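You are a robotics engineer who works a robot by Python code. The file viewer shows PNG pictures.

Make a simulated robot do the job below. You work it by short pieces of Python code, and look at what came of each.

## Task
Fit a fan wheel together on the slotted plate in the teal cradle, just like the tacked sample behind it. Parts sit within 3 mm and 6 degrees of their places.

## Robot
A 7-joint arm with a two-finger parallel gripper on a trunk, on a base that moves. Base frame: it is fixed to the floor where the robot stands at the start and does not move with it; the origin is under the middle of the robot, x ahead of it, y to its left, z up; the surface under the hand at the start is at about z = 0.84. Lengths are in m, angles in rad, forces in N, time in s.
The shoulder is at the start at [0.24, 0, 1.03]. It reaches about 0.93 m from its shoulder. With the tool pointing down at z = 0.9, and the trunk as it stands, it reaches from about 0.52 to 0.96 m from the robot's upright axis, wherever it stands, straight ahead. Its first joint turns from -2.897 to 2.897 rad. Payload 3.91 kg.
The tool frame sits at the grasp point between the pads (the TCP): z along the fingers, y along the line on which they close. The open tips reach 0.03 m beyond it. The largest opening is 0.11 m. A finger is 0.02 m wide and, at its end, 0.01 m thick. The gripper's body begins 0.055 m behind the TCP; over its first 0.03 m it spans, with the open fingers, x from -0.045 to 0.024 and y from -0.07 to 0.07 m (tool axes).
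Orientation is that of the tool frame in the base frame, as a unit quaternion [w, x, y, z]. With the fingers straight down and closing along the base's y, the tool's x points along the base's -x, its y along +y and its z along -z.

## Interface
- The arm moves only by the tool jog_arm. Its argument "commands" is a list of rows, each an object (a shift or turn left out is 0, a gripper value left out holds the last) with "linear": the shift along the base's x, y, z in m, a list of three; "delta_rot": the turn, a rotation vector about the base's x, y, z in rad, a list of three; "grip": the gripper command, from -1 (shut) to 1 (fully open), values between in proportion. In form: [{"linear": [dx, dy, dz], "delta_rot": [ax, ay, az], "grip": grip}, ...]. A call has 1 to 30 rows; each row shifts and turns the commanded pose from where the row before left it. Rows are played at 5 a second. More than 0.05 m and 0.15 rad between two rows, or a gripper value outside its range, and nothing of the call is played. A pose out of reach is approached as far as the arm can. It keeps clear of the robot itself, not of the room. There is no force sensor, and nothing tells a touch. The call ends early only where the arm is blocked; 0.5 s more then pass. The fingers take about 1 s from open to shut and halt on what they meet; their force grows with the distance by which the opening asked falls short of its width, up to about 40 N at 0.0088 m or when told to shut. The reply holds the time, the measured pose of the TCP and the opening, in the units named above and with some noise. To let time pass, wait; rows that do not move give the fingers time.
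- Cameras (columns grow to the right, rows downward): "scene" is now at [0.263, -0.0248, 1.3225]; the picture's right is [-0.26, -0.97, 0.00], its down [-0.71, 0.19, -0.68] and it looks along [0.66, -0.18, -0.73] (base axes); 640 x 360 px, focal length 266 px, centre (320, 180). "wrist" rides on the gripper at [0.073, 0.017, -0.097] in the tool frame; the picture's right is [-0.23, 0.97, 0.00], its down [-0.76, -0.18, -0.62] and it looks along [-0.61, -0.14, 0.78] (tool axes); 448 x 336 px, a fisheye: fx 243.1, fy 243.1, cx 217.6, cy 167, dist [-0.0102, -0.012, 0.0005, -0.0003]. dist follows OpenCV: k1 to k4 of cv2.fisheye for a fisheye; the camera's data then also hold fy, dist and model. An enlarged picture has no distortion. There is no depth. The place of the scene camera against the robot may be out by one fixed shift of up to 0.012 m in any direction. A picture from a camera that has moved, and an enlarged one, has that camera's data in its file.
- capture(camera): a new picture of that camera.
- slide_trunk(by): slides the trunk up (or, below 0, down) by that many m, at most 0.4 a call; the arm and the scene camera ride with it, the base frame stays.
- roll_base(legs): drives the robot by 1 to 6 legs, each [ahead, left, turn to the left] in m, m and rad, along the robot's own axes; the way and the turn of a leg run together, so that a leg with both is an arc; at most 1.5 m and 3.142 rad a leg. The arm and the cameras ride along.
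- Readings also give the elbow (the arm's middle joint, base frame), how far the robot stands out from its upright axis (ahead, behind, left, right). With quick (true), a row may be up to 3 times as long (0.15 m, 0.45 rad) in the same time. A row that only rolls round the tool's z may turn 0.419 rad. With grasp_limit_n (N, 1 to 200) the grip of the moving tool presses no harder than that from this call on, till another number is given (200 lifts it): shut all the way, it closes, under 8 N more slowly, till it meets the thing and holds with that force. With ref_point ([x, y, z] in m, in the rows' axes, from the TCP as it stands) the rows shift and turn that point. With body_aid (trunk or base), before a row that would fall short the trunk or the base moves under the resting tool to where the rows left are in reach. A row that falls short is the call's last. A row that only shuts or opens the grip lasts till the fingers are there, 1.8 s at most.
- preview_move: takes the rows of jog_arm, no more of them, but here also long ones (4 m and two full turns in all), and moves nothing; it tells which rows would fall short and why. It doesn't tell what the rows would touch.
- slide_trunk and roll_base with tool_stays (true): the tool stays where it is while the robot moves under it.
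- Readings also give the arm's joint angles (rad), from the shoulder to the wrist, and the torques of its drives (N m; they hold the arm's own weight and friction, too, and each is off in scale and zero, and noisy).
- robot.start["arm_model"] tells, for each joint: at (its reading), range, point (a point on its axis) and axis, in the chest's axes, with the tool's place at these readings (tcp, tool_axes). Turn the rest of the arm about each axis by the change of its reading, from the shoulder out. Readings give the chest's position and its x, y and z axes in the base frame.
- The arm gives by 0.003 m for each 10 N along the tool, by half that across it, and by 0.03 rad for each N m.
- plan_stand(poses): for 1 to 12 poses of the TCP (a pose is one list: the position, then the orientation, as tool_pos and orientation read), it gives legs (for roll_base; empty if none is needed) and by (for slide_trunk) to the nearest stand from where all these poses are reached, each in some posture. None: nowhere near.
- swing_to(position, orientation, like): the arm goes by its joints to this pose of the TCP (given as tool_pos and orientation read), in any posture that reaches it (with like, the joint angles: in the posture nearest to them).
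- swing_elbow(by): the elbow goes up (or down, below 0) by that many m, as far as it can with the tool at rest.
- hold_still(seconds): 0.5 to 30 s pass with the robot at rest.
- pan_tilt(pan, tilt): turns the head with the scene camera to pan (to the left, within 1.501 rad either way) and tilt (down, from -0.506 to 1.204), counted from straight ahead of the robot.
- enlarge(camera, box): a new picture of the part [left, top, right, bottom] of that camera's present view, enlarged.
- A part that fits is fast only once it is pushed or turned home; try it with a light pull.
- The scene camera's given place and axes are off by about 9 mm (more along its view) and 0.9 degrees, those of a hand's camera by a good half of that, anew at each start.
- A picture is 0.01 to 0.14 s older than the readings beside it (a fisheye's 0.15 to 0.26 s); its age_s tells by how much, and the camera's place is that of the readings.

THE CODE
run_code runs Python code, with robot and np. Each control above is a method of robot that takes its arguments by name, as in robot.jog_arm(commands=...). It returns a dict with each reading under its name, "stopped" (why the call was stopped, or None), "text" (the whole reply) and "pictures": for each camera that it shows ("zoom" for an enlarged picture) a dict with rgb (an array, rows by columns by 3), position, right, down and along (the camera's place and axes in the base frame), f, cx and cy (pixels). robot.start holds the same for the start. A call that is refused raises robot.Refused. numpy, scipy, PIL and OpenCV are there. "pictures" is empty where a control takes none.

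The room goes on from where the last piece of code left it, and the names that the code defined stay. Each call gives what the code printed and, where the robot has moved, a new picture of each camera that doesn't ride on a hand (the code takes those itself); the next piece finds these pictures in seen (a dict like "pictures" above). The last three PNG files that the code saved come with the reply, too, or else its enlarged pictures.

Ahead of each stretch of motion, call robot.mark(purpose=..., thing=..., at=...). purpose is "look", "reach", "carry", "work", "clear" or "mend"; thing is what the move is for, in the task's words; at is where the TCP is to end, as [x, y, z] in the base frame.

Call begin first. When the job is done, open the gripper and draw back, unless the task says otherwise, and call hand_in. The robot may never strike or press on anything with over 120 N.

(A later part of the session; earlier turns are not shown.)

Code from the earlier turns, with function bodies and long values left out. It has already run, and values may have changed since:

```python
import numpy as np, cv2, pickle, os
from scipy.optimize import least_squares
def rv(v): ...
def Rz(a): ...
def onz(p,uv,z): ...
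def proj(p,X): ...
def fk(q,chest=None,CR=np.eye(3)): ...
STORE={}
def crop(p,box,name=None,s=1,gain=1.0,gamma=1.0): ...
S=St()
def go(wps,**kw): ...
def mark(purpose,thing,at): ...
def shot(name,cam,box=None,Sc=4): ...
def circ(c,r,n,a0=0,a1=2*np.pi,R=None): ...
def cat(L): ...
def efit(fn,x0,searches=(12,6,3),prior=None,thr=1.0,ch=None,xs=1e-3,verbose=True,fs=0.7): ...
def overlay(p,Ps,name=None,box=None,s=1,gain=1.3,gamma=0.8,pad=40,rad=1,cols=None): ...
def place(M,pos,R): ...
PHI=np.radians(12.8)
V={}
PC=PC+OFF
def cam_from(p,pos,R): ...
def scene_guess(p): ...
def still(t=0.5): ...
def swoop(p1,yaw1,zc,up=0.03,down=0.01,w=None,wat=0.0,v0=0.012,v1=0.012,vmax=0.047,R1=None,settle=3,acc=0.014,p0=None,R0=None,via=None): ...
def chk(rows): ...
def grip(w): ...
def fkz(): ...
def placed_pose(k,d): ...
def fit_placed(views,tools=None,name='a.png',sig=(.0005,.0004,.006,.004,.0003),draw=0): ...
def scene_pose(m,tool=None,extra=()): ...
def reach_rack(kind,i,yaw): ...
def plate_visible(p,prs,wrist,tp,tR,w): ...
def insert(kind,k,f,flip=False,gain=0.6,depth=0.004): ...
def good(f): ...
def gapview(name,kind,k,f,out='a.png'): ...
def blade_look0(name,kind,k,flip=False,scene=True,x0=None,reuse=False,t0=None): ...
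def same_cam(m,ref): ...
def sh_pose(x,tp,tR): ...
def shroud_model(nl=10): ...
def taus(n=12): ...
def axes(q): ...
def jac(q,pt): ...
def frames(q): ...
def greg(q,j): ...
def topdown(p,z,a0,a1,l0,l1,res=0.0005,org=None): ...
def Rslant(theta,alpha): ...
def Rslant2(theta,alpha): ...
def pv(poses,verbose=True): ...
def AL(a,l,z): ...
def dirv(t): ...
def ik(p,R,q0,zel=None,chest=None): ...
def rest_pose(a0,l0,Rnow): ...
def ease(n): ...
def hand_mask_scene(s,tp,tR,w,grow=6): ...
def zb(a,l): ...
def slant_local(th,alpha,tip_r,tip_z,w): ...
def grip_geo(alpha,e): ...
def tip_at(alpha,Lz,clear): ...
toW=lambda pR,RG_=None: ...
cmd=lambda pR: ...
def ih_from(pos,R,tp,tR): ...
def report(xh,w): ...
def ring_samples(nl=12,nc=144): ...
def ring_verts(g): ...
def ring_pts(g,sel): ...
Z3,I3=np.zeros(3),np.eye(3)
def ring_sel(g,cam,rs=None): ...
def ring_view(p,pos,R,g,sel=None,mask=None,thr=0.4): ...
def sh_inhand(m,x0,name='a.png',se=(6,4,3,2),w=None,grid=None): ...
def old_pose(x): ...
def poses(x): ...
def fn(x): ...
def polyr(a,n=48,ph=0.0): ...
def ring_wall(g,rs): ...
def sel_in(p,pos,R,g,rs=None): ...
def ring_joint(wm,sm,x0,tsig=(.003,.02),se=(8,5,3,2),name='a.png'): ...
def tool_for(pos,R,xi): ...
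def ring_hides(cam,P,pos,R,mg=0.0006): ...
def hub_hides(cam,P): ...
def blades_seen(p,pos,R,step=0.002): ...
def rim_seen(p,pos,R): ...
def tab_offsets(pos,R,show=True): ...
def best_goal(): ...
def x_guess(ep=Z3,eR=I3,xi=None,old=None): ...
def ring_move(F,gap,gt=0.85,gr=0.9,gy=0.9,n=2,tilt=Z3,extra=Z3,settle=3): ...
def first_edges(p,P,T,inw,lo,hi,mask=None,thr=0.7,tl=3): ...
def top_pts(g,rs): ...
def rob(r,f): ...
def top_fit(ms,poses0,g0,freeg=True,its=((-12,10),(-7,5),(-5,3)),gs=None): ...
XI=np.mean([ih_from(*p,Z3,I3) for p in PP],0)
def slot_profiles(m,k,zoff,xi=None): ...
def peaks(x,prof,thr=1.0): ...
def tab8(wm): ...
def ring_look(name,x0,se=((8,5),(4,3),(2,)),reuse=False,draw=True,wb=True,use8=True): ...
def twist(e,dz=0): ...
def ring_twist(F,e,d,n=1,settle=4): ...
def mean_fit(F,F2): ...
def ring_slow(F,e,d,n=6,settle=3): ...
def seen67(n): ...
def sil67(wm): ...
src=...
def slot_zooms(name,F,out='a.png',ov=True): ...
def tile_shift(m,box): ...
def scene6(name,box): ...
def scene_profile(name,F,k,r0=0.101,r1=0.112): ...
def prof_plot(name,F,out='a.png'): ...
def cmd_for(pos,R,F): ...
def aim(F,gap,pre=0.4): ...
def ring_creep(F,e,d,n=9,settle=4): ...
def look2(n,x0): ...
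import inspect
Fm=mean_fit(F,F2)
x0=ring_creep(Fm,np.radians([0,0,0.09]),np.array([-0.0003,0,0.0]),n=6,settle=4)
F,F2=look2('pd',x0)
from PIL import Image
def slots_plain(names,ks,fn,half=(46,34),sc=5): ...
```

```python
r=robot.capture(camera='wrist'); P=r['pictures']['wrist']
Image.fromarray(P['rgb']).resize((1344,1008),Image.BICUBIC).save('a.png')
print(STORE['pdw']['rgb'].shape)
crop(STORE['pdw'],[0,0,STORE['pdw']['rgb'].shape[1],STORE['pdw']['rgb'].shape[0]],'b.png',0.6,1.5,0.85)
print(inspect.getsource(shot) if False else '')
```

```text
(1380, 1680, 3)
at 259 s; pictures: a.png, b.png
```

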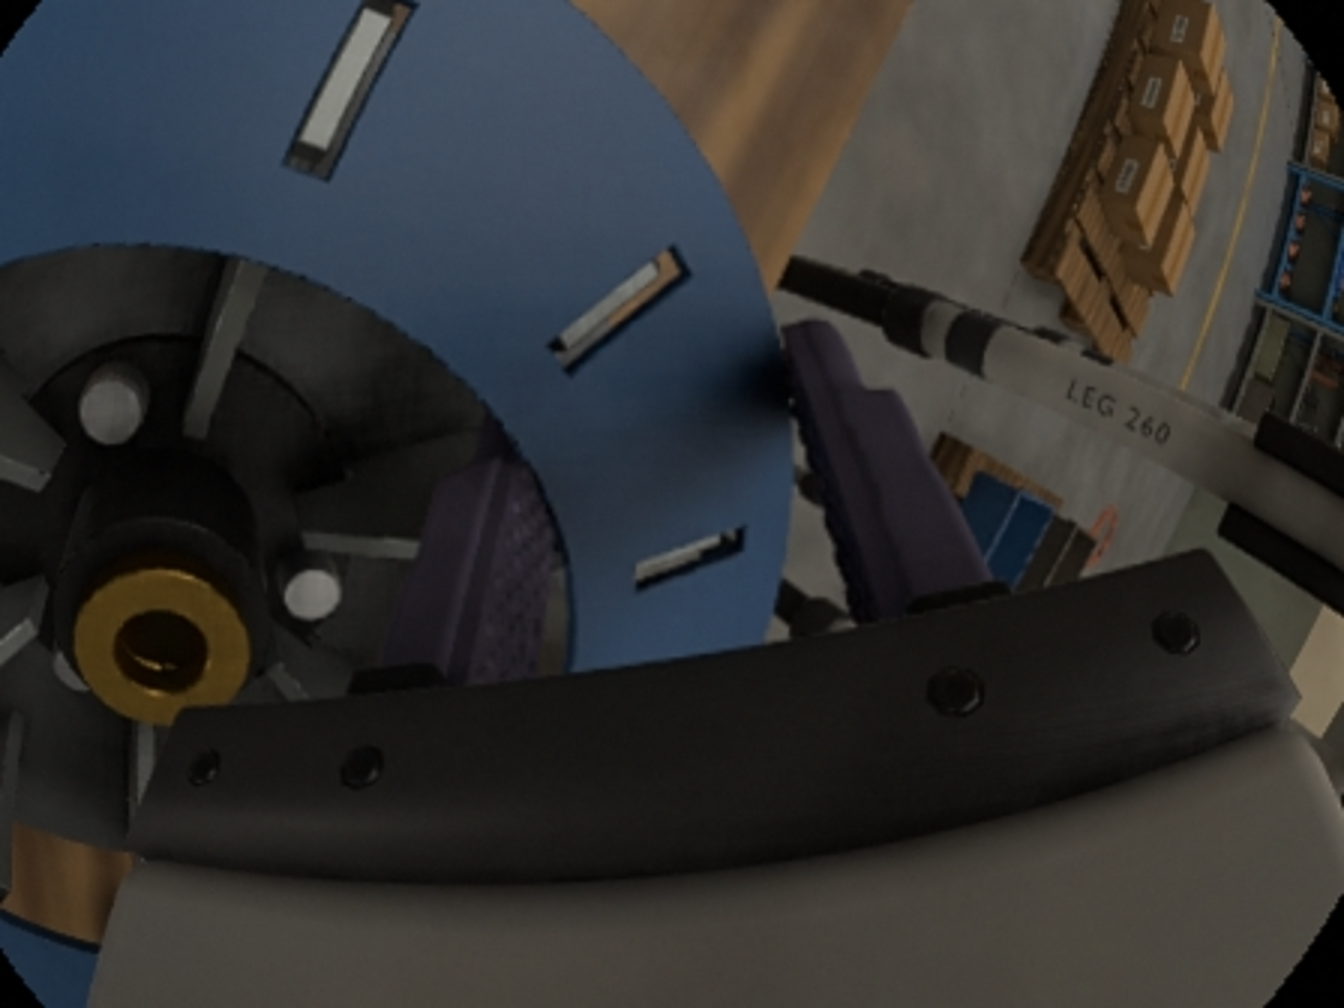

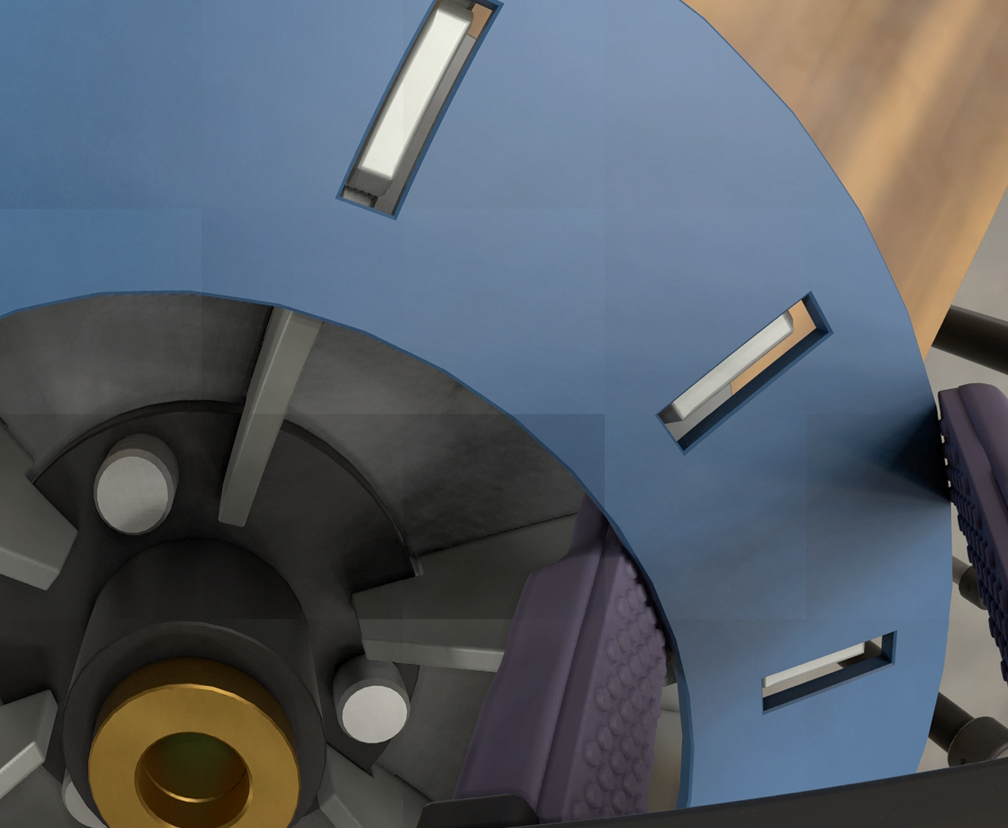

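```python
Fm=mean_fit(F,F2); Fprev=(F,F2)
old=(S.tp-S.cp,S.tR@S.cR.T); c0,R0=S.cp.copy(),S.cR.copy()
e=np.radians([0,0,-0.2])
wps=[dict(p=c0+[0,0,-0.0035*s],R=rv(e*min(1,s*2.5))@R0,n=1) for s in (0.1,0.25,0.45,0.65,0.85,1.0)]+[dict(n=4)]
go(wps)
x0=x_guess(old[0],old[1],XI,Fm['x'])
F,F2=look2('pe',x0)
```

```text
t 261.7 stop None pos [ 0.574  -0.1654  0.9545] err_mm [ 1.2 -0.4  0.9] yaw 117.64 rot_err_deg [ 0.07 -0.09  0.06] w 0.0456
   q [-0.757  1.824  1.468  1.979  0.754  1.487 -0.122] tau [ -0.36  15.87 -12.03  -3.64  -0.93  -0.25  -0.08] elbow [0.5159, 0.2127, 1.124] chest [0.1403, 0.0007, 1.0287] base [-0.0024, 0.0004, 0.002]
n [255] med [0.18] inl [0.85]
in hand now [-0.37 -0.03 -0.25] [ 0.59  0.21 -0.26]
tab 8 seen t [[-2.35, 1.4], [-2.35, 1.4]] r [ 96.5 117.2]
fit n [285, 403, 121, 73] of [648, 580, 138, 396] med px [0.69, 0.25, 0.24, 0.92]
ring [0.55 1.15 3.72] [-2.33  0.92  0.16] sd [0.04 0.04 0.07] [0.05 0.04 0.03] scale -0.03% tab8 res px [-7.4  2.2 -2.1 -0.7]
tool err [2.91 1.55 5.32] [-2.23  0.99  0.06] scene [-0.51 -0.15 -0.11] [0.05 0.06 0.02]
k       [ 0.  1.  2.  3.  4.  5.  6.  7.  8.  9. 10. 11.]
tab r   [-0.77 -1.37 -0.65 -0.42 -0.5   0.39  0.52  0.8   1.09  1.05  0.31 -0.4 ]
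tab t   [-0.69 -0.67  0.05  1.07  1.04  0.56  0.69  0.15 -0.52 -0.94 -1.49 -1.46]
gap z   [-3.1 -4.6 -5.1 -4.6 -2.4  0.   2.1  3.5  3.9  3.2  1.6 -0.5]
n [255] med [0.18] inl [0.85]
in hand now [-0.37 -0.03 -0.25] [ 0.59  0.21 -0.26]
tab 8 seen t [[-2.35, 1.4], [-2.35, 1.4]] r [ 96.5 117.2]
fit n [413, 394, 119] of [648, 601, 135] med px [0.36, 0.16, 0.24]
ring [-0.89  0.34  1.09] [0.11 0.11 0.49] sd [0.07 0.05 0.09] [0.06 0.05 0.03] scale 0.01% tab8 res px [ 0.1 -0.5]
tool err [ 1.56 -0.27 -0.49] [0.21 0.18 0.35] scene [ 0.16 -0.48  0.1 ] [ 0.01 -0.    0.1 ]
k       [ 0.  1.  2.  3.  4.  5.  6.  7.  8.  9. 10. 11.]
tab r   [ 0.75  0.15  0.47 -0.01 -0.95 -0.74 -0.94 -0.58  0.16  0.78  0.79  0.72]
tab t   [-0.93 -1.7  -1.7  -1.08 -1.06 -1.08 -0.21  0.04 -0.01 -0.12 -0.69 -1.03]
gap z   [-3.  -2.8 -2.6 -2.9 -2.7 -2.8 -2.9 -3.  -3.1 -3.2 -3.2 -3.1]
[(7, 0.1095, 0.00025), (6, 0.105, -0.00125)]
at 262 s; pictures: scene, a.png, b.png
```

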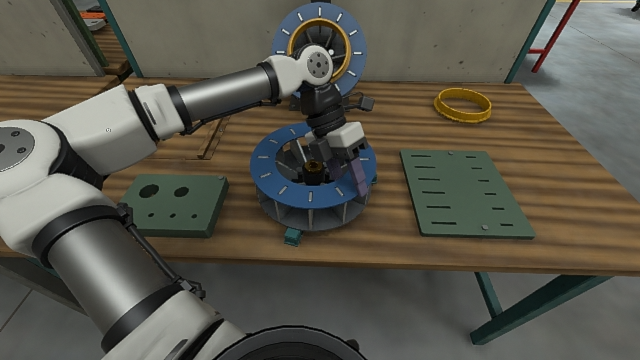

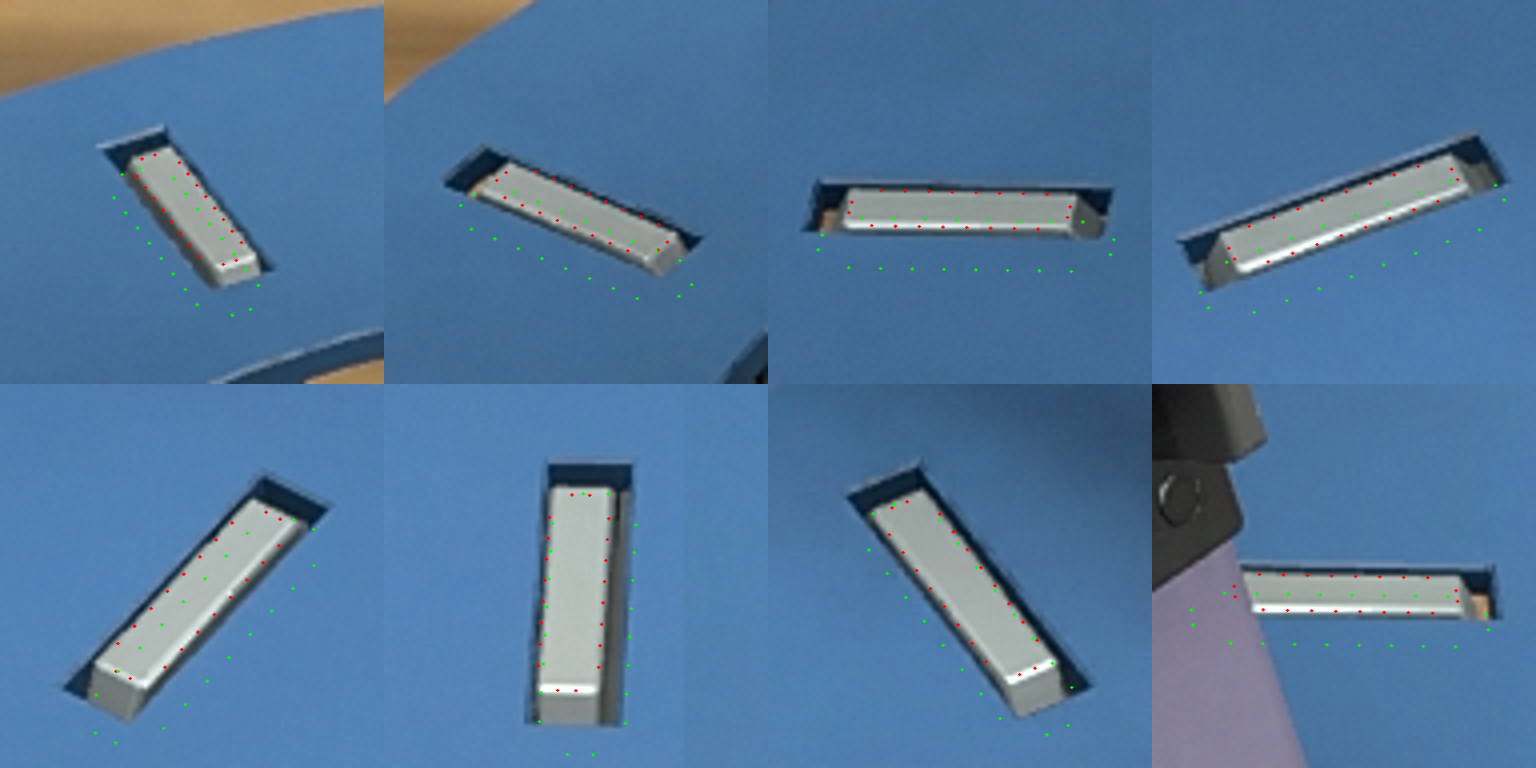

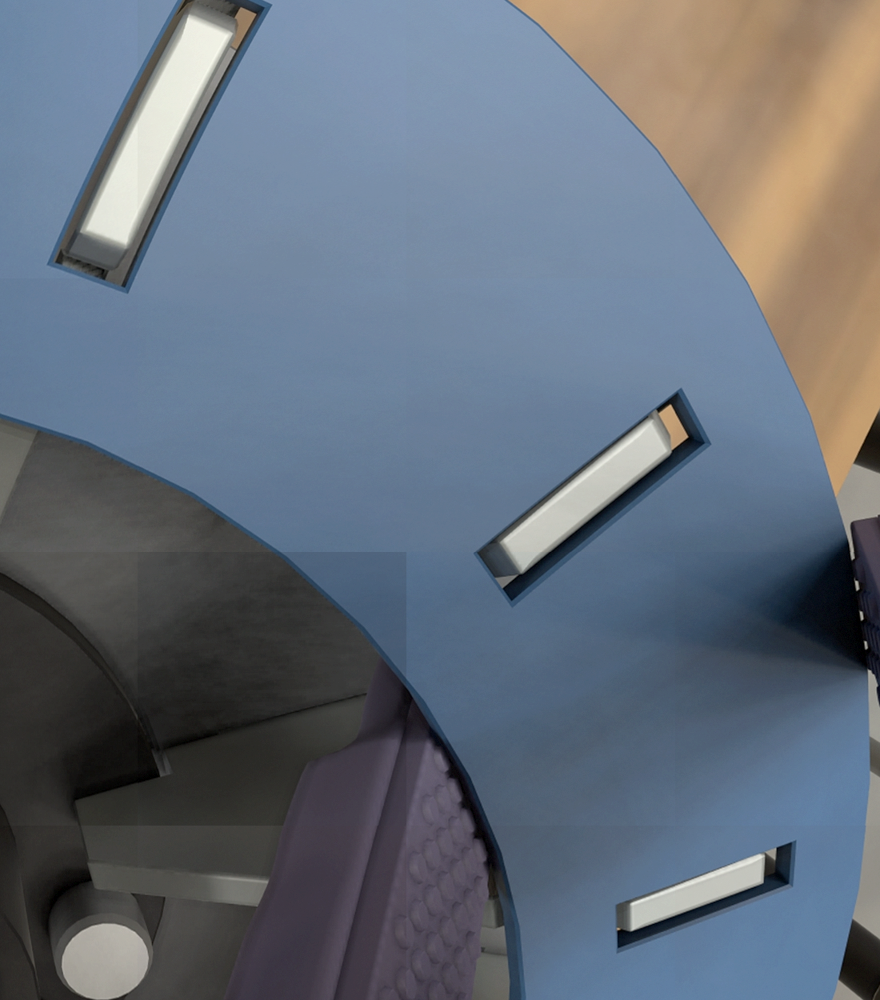

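```python
S.tp,S.tR=tool_for(F2['pos'],F2['R'],XI)
old=(S.tp-S.cp,S.tR@S.cR.T); c0,R0=S.cp.copy(),S.cR.copy()
e=np.radians([0,0,-0.25])
wps=[dict(p=c0+np.array([0.0003,0,-0.0072])*s,R=rv(e*min(1,s*2.5))@R0,n=1) for s in (0.12,0.3,0.5,0.7,0.87,1.0)]+[dict(n=3)]
go(wps)
x0=x_guess(old[0],old[1],XI,F2['x']); x0[2]=max(x0[2],-0.005)
F2=ring_look('pf',x0,wb=False,draw=False,w67=None)
slot_zooms('pf',F2,'a.png'); crop(STORE['pfw'],[500,0,1600,1250],'b.png',0.8,1.6,0.8)
crop(V['pfs'],[0,0,V['pfs']['rgb'].shape[1],V['pfs']['rgb'].shape[0]],'c.png',1.5,1.4,0.85)
```

```text
t 264.4 stop None pos [ 0.5732 -0.1636  0.9486] err_mm [0.1 1.4 2.2] yaw 117.28 rot_err_deg [ 0.14 -0.12 -0.07] w 0.0456
   q [-0.756  1.82   1.48   1.981  0.761  1.482 -0.11 ] tau [ -0.28  14.93 -10.43  -3.    -0.16  -0.14  -0.04] elbow [0.5164, 0.2149, 1.1184] chest [0.1399, 0.0008, 1.0286] base [-0.0024, 0.0004, 0.002]
n [213] med [0.15] inl [0.9]
in hand now [-0.39 -0.05 -0.18] [ 0.61  0.15 -0.31]
tab 8 seen t [[-2.85, 1.1], [-2.8, 1.2]] r [ 97.05 119.15]
fit n [388, 444, 117] of [648, 668, 135] med px [0.35, 0.21, 0.23]
ring [-0.23  0.48 -4.42] [0.09 0.08 0.09] sd [0.08 0.04 0.09] [0.05 0.05 0.03] scale -0.03% tab8 res px [0.1 0.2]
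tool err [1.59 0.47 1.17] [0.19 0.15 0.22] scene [ 0.33 -0.04  0.66] [-0.   -0.02  0.01]
k       [ 0.  1.  2.  3.  4.  5.  6.  7.  8.  9. 10. 11.]
tab r   [ 0.08 -0.41  0.17  0.02 -0.58 -0.14 -0.27 -0.02  0.47  0.76  0.43  0.13]
tab t   [-0.17 -0.61 -0.37  0.32  0.23 -0.04  0.49  0.41  0.12 -0.05 -0.53 -0.61]
gap z   [-8.5 -8.3 -8.1 -8.4 -8.2 -8.3 -8.4 -8.5 -8.6 -8.7 -8.6 -8.6]
at 264 s; pictures: scene, a.png, b.png, c.png
```

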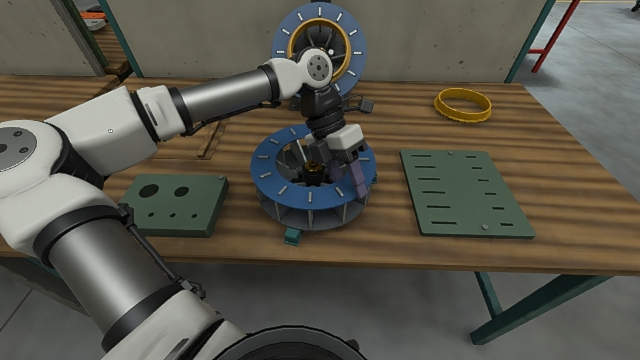

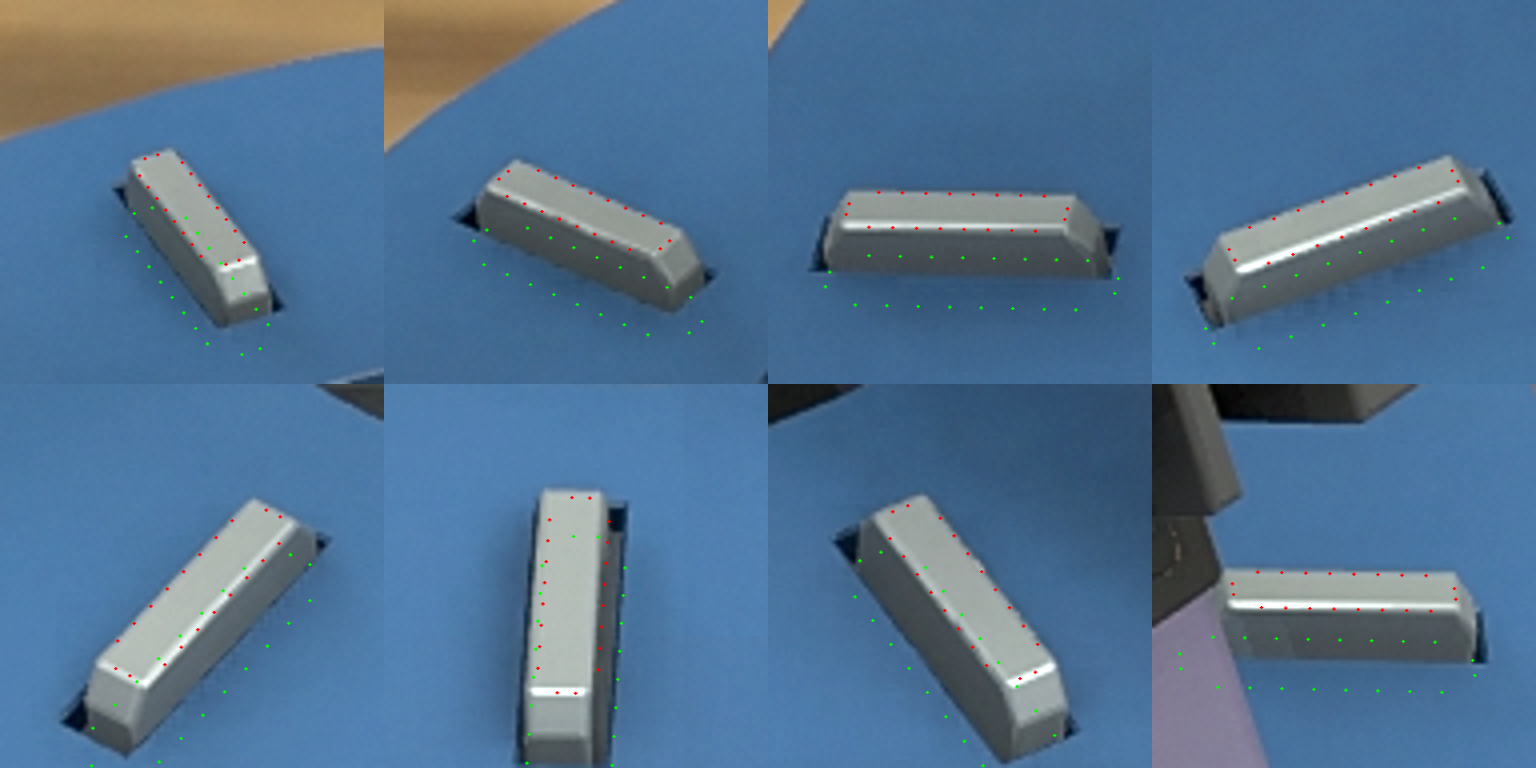

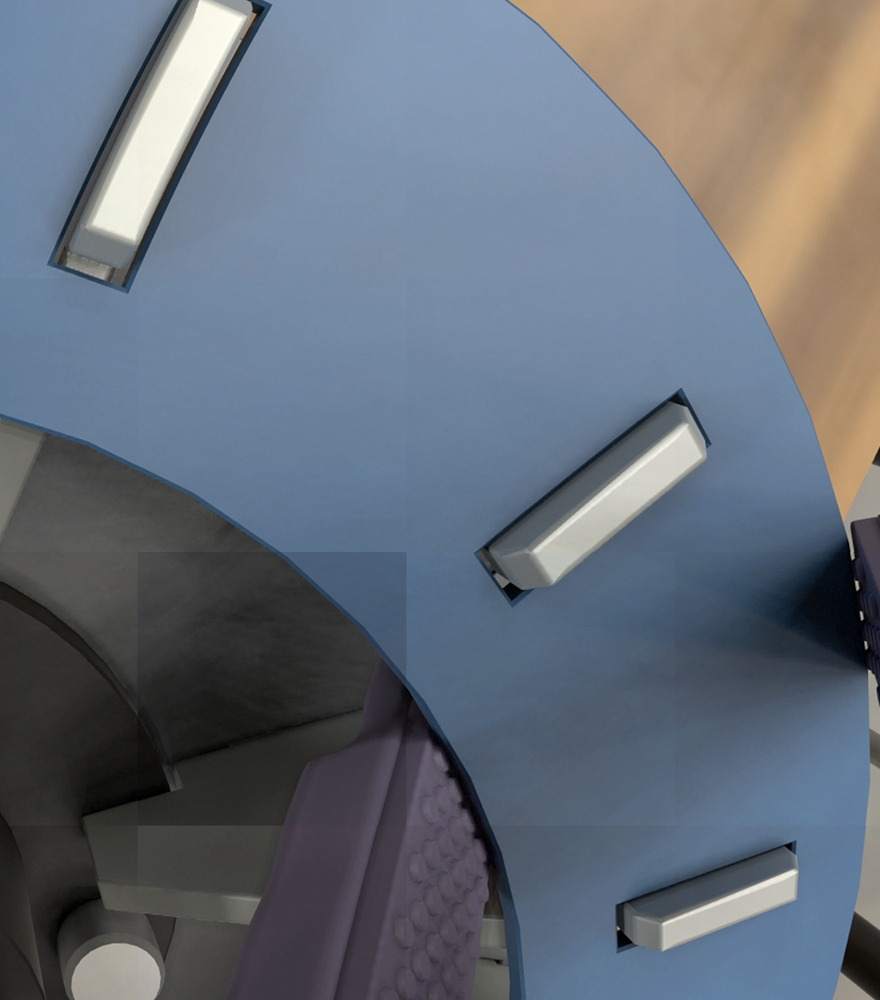

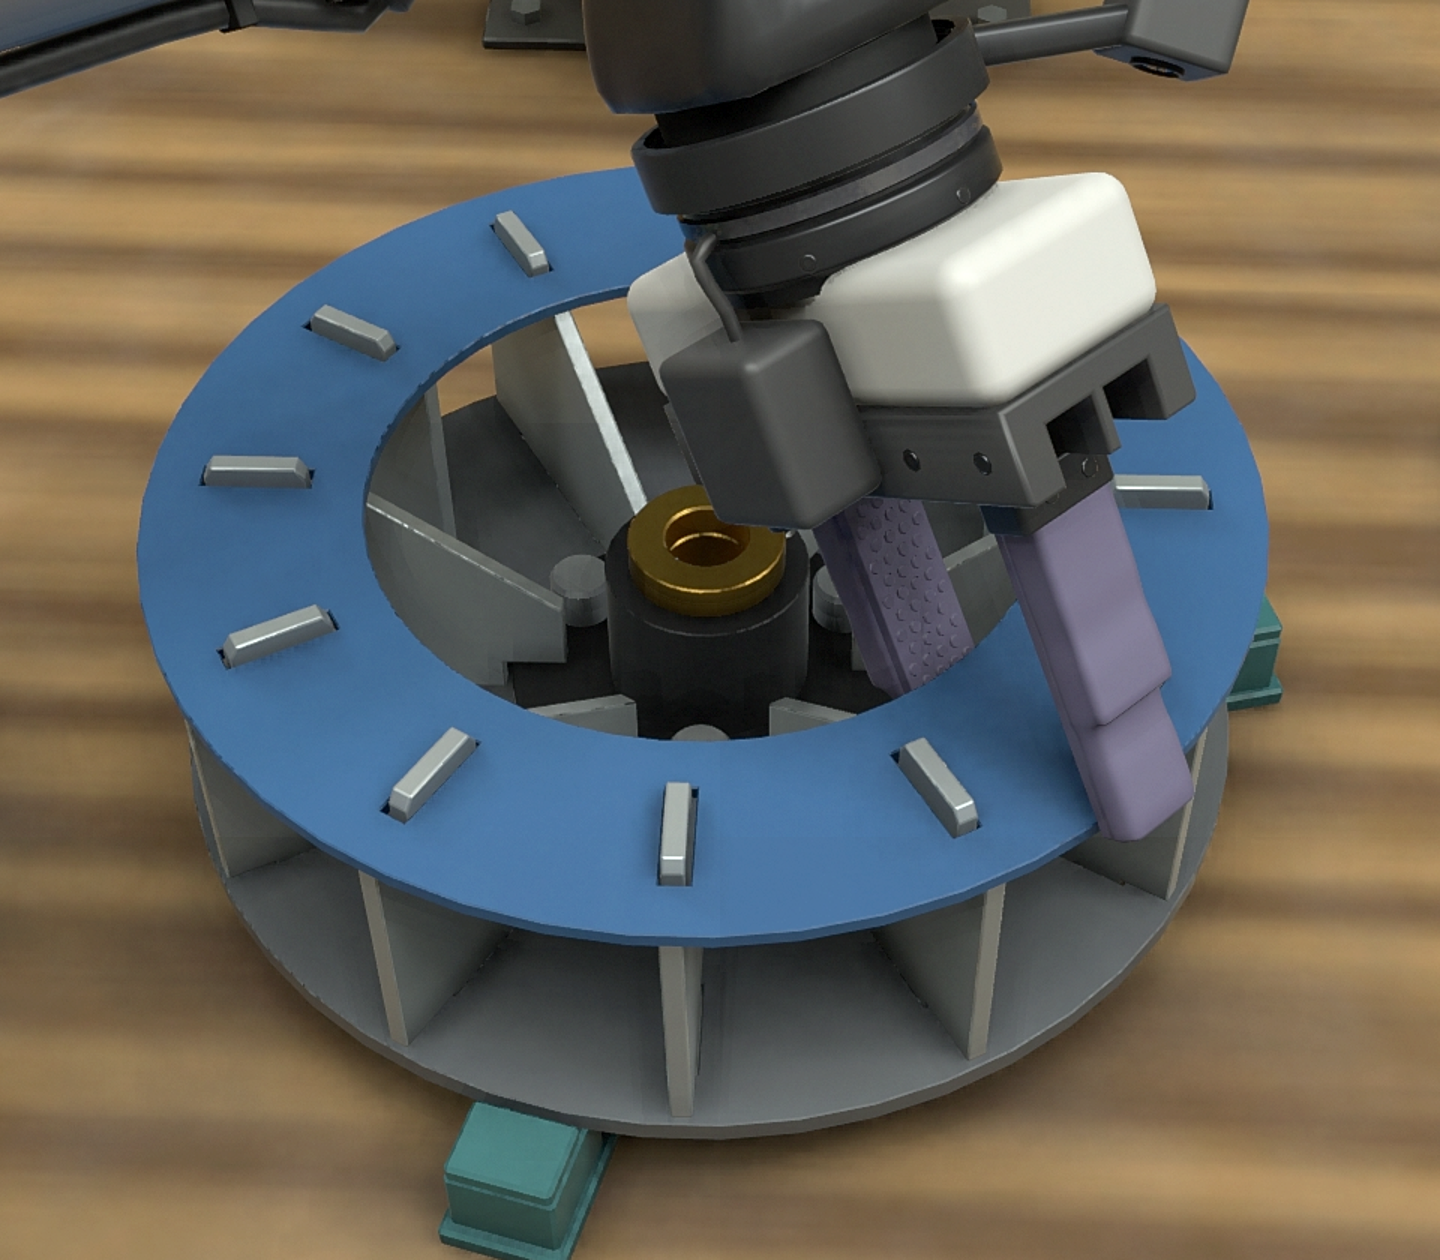

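```python
Fsh=F2
P=scene6('inl2',[420,76,506,134])
print({k:(v if k not in('rgb','rd') else None) for k,v in V['inl2'].items()})
crop(V['inl2'],[0,0,V['inl2']['rgb'].shape[1],V['inl2']['rgb'].shape[0]],'a.png',3,1.2,0.9)
print(S.r['text'] if hasattr(S,'r') else '')
print([k for k in STORE if not k[0]=='p'][:80])
import re
src=open('lib.py').read(); print(len(src))
```

```text
Traceback (most recent call last):
  File "code160", line 3, in <module>
    print({k:(v if k not in('rgb','rd') else None) for k,v in V['inl2'].items()})
                                                              ~^^^^^^^^
KeyError: 'inl2'
at 264 s; pictures: 3018_zoom.png
```

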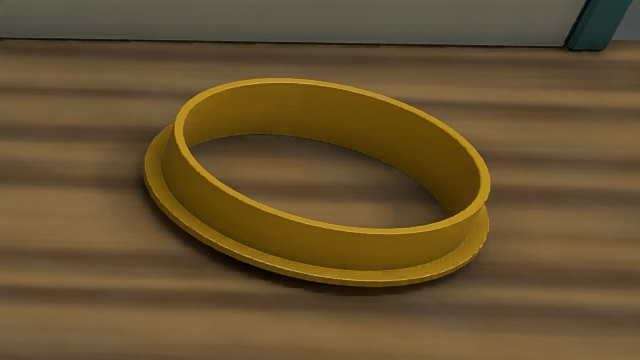

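```python
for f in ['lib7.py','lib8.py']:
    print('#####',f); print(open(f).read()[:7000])
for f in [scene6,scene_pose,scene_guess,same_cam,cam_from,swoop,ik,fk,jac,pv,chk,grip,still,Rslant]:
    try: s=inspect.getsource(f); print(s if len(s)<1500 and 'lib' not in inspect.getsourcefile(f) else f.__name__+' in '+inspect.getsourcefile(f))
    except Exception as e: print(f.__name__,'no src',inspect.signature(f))
print(S.r['text'])
```

```text
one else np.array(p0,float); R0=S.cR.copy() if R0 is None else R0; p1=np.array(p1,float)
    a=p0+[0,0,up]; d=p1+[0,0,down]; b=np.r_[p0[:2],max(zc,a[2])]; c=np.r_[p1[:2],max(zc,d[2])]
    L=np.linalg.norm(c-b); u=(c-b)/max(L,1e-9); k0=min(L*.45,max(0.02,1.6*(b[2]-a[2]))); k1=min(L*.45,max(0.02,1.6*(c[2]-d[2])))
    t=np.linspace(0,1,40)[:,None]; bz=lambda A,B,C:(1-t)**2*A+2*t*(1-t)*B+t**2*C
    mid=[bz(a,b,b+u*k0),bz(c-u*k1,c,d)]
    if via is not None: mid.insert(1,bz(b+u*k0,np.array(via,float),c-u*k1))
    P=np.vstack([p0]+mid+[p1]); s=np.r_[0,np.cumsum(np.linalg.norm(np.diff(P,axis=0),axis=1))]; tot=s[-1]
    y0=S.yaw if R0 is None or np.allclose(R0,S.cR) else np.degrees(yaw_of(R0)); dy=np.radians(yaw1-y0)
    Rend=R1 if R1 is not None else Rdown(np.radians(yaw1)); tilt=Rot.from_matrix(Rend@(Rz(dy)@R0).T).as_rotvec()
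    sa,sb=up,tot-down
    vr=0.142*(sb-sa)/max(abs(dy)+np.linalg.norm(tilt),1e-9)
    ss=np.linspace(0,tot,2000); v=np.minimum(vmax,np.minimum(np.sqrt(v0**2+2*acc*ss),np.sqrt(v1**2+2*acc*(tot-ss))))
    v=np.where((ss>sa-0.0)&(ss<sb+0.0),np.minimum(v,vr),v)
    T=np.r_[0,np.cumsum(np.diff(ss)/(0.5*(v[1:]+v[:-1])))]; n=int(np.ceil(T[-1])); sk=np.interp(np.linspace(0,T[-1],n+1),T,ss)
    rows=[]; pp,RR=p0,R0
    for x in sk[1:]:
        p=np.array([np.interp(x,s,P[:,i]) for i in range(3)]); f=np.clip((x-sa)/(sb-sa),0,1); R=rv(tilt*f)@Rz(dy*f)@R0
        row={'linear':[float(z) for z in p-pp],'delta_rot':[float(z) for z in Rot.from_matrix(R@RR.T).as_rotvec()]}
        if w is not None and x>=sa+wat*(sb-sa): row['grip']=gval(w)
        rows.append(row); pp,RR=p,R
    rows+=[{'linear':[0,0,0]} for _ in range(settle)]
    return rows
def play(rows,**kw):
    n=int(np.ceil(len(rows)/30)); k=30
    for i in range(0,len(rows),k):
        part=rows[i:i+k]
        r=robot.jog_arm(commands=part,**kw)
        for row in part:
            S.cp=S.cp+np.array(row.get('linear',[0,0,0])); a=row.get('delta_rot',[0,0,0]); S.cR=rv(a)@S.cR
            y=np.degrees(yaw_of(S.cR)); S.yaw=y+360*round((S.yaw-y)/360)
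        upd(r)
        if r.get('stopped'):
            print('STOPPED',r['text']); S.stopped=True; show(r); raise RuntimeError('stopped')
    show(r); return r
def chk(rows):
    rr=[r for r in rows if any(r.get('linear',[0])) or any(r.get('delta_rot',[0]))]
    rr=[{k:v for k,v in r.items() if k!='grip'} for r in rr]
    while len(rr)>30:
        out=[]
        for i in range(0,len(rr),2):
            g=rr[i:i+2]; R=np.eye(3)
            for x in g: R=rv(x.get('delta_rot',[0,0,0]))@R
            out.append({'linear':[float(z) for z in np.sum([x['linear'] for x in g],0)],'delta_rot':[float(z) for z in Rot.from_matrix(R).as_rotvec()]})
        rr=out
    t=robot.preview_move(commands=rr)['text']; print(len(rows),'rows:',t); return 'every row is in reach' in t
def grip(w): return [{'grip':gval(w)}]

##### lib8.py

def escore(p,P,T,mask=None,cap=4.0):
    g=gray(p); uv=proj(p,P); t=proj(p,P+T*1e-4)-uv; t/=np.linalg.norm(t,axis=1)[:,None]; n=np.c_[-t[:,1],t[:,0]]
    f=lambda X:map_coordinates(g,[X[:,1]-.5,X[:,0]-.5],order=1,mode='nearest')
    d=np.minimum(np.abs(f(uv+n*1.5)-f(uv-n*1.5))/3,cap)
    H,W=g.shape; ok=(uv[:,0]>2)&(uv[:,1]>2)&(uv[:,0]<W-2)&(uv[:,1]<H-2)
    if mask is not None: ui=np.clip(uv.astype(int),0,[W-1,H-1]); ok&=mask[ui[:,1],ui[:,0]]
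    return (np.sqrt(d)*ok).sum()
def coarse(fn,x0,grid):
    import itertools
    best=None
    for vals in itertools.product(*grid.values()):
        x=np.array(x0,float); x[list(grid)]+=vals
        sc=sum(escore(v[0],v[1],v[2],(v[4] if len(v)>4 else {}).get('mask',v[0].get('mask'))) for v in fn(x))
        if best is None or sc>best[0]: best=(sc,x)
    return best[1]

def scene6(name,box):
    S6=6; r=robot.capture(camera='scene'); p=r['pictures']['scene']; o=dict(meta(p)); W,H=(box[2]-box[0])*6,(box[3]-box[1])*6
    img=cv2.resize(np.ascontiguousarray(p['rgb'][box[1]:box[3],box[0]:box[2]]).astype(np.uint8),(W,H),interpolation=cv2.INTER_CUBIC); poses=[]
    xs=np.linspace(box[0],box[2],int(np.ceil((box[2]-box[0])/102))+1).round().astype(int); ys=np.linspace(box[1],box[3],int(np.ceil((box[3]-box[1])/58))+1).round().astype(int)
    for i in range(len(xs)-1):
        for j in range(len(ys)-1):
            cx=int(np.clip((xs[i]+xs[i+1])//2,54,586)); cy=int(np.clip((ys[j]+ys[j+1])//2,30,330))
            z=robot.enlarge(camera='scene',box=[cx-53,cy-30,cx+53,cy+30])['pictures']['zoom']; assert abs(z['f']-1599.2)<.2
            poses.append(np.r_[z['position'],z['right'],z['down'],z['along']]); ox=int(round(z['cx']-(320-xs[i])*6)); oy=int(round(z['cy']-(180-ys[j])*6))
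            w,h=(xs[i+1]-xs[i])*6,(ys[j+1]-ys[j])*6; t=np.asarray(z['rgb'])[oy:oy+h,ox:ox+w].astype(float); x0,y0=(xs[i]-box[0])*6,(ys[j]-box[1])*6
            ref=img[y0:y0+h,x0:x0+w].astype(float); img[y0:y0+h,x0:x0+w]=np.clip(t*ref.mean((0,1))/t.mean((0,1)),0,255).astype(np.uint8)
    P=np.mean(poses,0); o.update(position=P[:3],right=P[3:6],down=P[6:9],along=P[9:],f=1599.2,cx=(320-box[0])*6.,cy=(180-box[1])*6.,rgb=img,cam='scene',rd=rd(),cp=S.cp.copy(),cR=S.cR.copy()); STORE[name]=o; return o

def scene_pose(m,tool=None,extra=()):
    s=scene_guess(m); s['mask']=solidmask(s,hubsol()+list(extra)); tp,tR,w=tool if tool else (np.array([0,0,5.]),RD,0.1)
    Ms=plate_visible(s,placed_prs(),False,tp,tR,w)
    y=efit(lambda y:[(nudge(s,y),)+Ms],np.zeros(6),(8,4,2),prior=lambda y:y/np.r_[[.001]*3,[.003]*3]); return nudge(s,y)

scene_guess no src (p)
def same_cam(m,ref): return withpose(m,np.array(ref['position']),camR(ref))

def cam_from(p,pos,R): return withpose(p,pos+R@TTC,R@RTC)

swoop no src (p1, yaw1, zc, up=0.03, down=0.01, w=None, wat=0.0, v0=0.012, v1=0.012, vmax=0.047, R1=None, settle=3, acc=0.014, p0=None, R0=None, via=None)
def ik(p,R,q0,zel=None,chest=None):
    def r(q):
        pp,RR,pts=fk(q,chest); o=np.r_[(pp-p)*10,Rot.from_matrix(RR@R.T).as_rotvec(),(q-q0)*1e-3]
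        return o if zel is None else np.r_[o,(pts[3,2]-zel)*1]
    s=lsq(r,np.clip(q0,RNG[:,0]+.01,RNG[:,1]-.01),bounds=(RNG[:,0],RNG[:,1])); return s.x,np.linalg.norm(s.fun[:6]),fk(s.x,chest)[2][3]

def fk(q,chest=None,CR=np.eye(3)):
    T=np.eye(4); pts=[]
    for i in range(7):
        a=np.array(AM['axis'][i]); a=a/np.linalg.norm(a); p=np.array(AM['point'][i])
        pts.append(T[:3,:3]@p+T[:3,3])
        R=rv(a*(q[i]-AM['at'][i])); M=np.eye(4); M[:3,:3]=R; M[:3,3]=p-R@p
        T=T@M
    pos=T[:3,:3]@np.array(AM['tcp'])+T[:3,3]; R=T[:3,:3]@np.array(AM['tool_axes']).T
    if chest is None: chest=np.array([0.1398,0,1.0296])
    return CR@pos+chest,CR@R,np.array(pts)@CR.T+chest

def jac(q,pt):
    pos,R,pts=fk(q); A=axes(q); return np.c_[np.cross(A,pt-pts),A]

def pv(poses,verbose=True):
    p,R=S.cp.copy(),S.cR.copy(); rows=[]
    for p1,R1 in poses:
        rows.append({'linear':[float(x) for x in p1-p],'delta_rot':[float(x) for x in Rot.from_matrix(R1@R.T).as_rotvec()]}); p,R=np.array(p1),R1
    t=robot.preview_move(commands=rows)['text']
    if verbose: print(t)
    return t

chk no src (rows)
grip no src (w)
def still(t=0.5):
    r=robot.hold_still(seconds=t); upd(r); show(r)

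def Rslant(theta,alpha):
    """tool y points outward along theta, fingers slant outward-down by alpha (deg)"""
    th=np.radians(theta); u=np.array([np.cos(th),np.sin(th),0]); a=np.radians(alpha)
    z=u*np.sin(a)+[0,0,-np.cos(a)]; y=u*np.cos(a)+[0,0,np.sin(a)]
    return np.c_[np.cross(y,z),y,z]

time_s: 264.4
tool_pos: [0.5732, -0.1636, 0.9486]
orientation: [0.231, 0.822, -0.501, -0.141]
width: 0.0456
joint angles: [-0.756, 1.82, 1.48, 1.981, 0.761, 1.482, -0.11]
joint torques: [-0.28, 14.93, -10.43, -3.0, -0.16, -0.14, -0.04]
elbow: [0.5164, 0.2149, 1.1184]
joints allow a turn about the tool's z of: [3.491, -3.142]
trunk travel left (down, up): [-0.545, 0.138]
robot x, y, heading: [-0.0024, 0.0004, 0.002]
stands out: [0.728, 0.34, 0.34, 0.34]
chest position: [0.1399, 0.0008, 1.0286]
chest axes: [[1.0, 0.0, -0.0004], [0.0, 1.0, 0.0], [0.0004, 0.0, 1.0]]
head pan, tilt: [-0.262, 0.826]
at 264 s; pictures: none, as the robot has not moved
```

```python
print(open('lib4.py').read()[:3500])
m=same_cam(STORE['inl2'],V['pfs']); V['inl2']=m
crop(m,[0,0,m['rgb'].shape[1],m['rgb'].shape[0]],'a.png',3,1.5,0.85)
print(m['position'],STORE['inl2']['position'])
```

```text
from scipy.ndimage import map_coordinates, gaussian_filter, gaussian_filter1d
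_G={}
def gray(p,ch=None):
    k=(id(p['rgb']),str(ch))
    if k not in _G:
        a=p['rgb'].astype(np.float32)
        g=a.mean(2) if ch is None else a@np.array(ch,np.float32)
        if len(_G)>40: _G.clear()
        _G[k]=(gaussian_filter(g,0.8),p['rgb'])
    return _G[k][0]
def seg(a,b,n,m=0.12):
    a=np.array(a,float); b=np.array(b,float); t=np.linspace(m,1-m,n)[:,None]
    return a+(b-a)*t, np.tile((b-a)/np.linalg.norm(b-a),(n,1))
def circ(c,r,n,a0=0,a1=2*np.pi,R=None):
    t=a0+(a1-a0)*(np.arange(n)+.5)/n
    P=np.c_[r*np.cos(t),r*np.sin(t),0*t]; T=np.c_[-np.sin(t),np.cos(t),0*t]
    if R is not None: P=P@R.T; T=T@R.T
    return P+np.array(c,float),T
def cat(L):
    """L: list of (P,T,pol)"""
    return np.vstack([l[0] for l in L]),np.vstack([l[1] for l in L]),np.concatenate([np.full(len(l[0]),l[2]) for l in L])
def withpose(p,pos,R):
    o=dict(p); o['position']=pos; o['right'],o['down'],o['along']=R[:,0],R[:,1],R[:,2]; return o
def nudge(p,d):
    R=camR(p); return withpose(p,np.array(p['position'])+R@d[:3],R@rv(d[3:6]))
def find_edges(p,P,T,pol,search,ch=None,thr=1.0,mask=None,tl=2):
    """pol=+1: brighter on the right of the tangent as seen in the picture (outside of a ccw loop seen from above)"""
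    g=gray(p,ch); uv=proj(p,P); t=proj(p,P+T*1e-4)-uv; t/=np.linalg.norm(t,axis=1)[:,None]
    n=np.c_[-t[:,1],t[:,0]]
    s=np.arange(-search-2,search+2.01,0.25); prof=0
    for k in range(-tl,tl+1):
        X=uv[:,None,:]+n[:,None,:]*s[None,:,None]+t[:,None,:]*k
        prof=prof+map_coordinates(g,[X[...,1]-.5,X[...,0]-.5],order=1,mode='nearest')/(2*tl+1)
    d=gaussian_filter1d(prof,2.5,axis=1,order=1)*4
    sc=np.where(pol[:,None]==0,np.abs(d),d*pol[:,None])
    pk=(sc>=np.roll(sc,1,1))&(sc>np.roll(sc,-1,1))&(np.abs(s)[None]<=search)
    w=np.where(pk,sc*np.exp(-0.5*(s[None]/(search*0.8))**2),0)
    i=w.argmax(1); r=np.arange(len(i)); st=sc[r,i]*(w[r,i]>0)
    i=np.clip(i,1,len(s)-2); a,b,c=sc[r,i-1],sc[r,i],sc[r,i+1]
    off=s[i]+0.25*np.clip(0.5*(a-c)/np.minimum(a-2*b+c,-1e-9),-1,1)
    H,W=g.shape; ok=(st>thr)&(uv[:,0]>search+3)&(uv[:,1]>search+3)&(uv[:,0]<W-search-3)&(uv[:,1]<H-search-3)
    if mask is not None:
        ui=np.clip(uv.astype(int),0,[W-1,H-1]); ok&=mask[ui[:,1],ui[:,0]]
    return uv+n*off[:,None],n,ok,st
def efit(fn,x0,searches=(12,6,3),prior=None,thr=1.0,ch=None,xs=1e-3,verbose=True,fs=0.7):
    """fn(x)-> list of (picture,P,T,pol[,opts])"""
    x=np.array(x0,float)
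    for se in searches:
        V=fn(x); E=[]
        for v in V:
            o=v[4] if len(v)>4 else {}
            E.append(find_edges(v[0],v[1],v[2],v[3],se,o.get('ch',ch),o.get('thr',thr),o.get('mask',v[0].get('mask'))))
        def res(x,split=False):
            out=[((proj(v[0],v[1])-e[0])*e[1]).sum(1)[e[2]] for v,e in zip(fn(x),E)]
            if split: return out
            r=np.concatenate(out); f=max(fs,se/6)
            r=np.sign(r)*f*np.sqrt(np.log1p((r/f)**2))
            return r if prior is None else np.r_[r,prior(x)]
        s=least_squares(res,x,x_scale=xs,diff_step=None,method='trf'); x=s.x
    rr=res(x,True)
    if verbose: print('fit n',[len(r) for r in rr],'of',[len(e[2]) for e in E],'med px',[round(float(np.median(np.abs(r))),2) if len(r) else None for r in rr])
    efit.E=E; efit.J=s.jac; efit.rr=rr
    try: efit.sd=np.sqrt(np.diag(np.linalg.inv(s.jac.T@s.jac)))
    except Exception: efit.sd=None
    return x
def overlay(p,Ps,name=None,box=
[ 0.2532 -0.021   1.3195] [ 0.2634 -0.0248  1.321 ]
at 264 s; pictures: a.png
```

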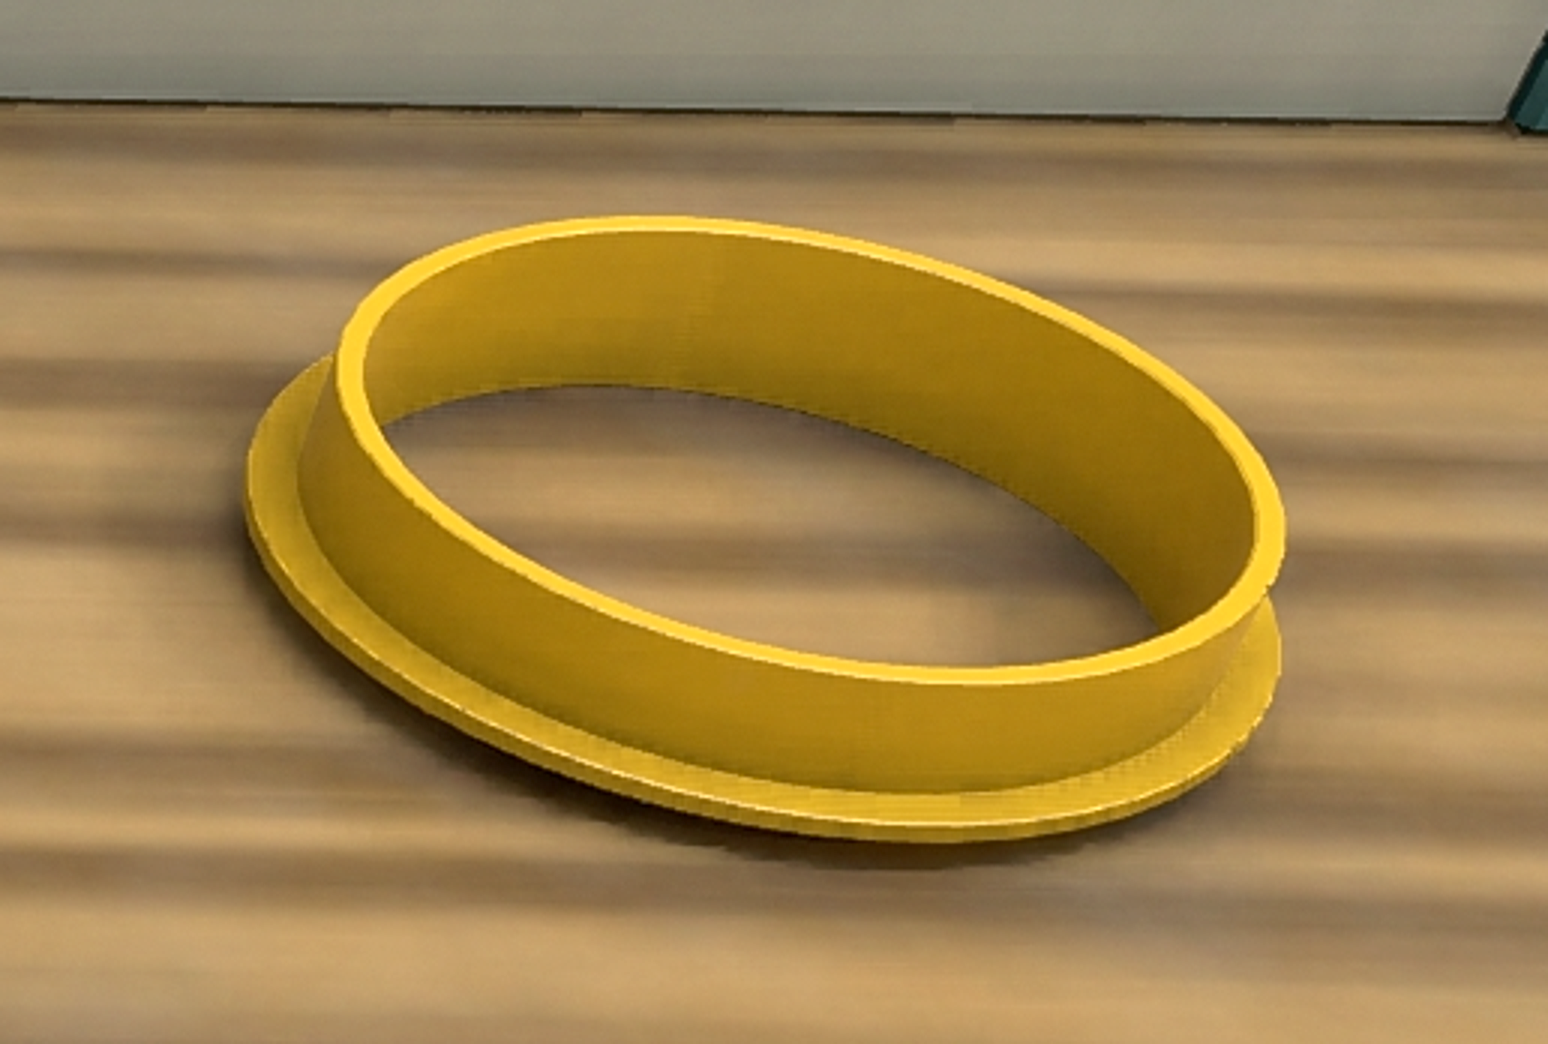

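```python
m=V['inl2']; ZT=0.841
pts={'to':[(650,216),(900,250),(1100,325),(1240,440),(1286,530),(1240,620),(1100,674),(960,683),(750,660),(550,588),(400,490),(336,380),(400,275),(500,232)],
'ti':[(660,232),(900,262),(1100,340),(1256,520),(1200,616),(1000,668),(750,645),(550,568),(400,455),(364,380),(420,282),(520,243)],
'bi':[(400,421),(500,394),(600,385),(750,400),(900,440),(1050,518),(1140,605)],
'fw':[(300,490),(340,578),(450,668),(600,738),(780,784),(920,795),(1080,778),(1190,725)],
'ft':[(300,378),(252,480),(290,580),(400,665),(550,750),(750,806),(920,826),(1100,803),(1230,745),(1280,660)],
'fb':[(300,612),(400,684),(550,768),(750,823),(920,843),(1100,820),(1200,778)]}
def res(x):
    cx,cy,ro,ri,rf,h,zf1,zf0=x; o=[]
    for k,(r,z) in dict(to=(ro,h),ti=(ri,h),bi=(ri,0),fw=(ro,zf1),ft=(rf,zf1),fb=(rf,zf0)).items():
        X=onz(m,np.array(pts[k])/3,ZT+z); o.append(np.hypot(X[:,0]-cx,X[:,1]-cy)-r)
    return np.concatenate(o)*1e3
s=least_squares(res,[.876,-.667,.079,.075,.087,.035,.01,.006],x_scale=1e-3,loss='soft_l1',f_scale=.5); print(s.x,np.abs(s.fun).mean())
def inlet_model(g,cam_l,n=90,bi=True):
    """local: origin at the centre of the bottom face; visible circles for a camera at cam_l"""
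    ro,ri,rf,h,z1,z0=g; L=[]
    for name,r,z in (('to',ro,h),('ti',ri,h),('bi',ri,0),('fw',ro,z1),('ft',rf,z1),('fb',rf,z0)):
        L.append((name,)+circ([0,0,z],r,n))
    return L
def inlet_vis(g,cam_l,n=90,names=None):
    ro,ri,rf,h,z1,z0=g; out=[]
    t=np.r_[np.linspace(0.0006,0.02,60),np.linspace(0.02,0.25,400)]
    for name,P,T in inlet_model(g,cam_l,n):
        D=cam_l-P; D/=np.linalg.norm(D,axis=1)[:,None]; Q=P[:,None]+D[:,None]*t[None,:,None]; r=np.hypot(Q[...,0],Q[...,1]); z=Q[...,2]; e=-2e-5
        hid=(((r>ri-e)&(r<ro+e)&(z>0)&(z<h+e))|((r>ri-e)&(r<rf+e)&(z>z0-e)&(z<z1+e))).any(1)
        out.append(~hid&(names is None or name in names))
    return out
def inlet_pts(g,sel,n=90):
    return cat([(P[k],T[k],0) for (nm,P,T),k in zip(inlet_model(g,None,n),sel)])
x=s.x.copy(); sel=inlet_vis(x[2:],m['position']-np.r_[x[:2],ZT])
x=efit(lambda x:[(m,)+place(inlet_pts(x[2:],sel),np.r_[x[:2],ZT],I3)],x,(3,2,1.5),ch=(0.6,0.6,-0.4))
print(x,efit.sd*1e3); XIN=x.copy()
overlay(m,[place(inlet_pts(x[2:],sel),np.r_[x[:2],ZT],I3)[0]],'a.png',s=3.5,pad=20)
```

```text
[ 0.8726 -0.6698  0.0788  0.074   0.0871  0.0323  0.0104  0.0071] 0.4340452689893416
fit n [352] of [356] med px [0.2]
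[ 0.873  -0.6701  0.0789  0.0741  0.0878  0.0319  0.01    0.0068] [0.1619 0.1694 0.0743 0.0769 0.1031 0.1259 0.1527 0.1814]
at 264 s; pictures: a.png
```

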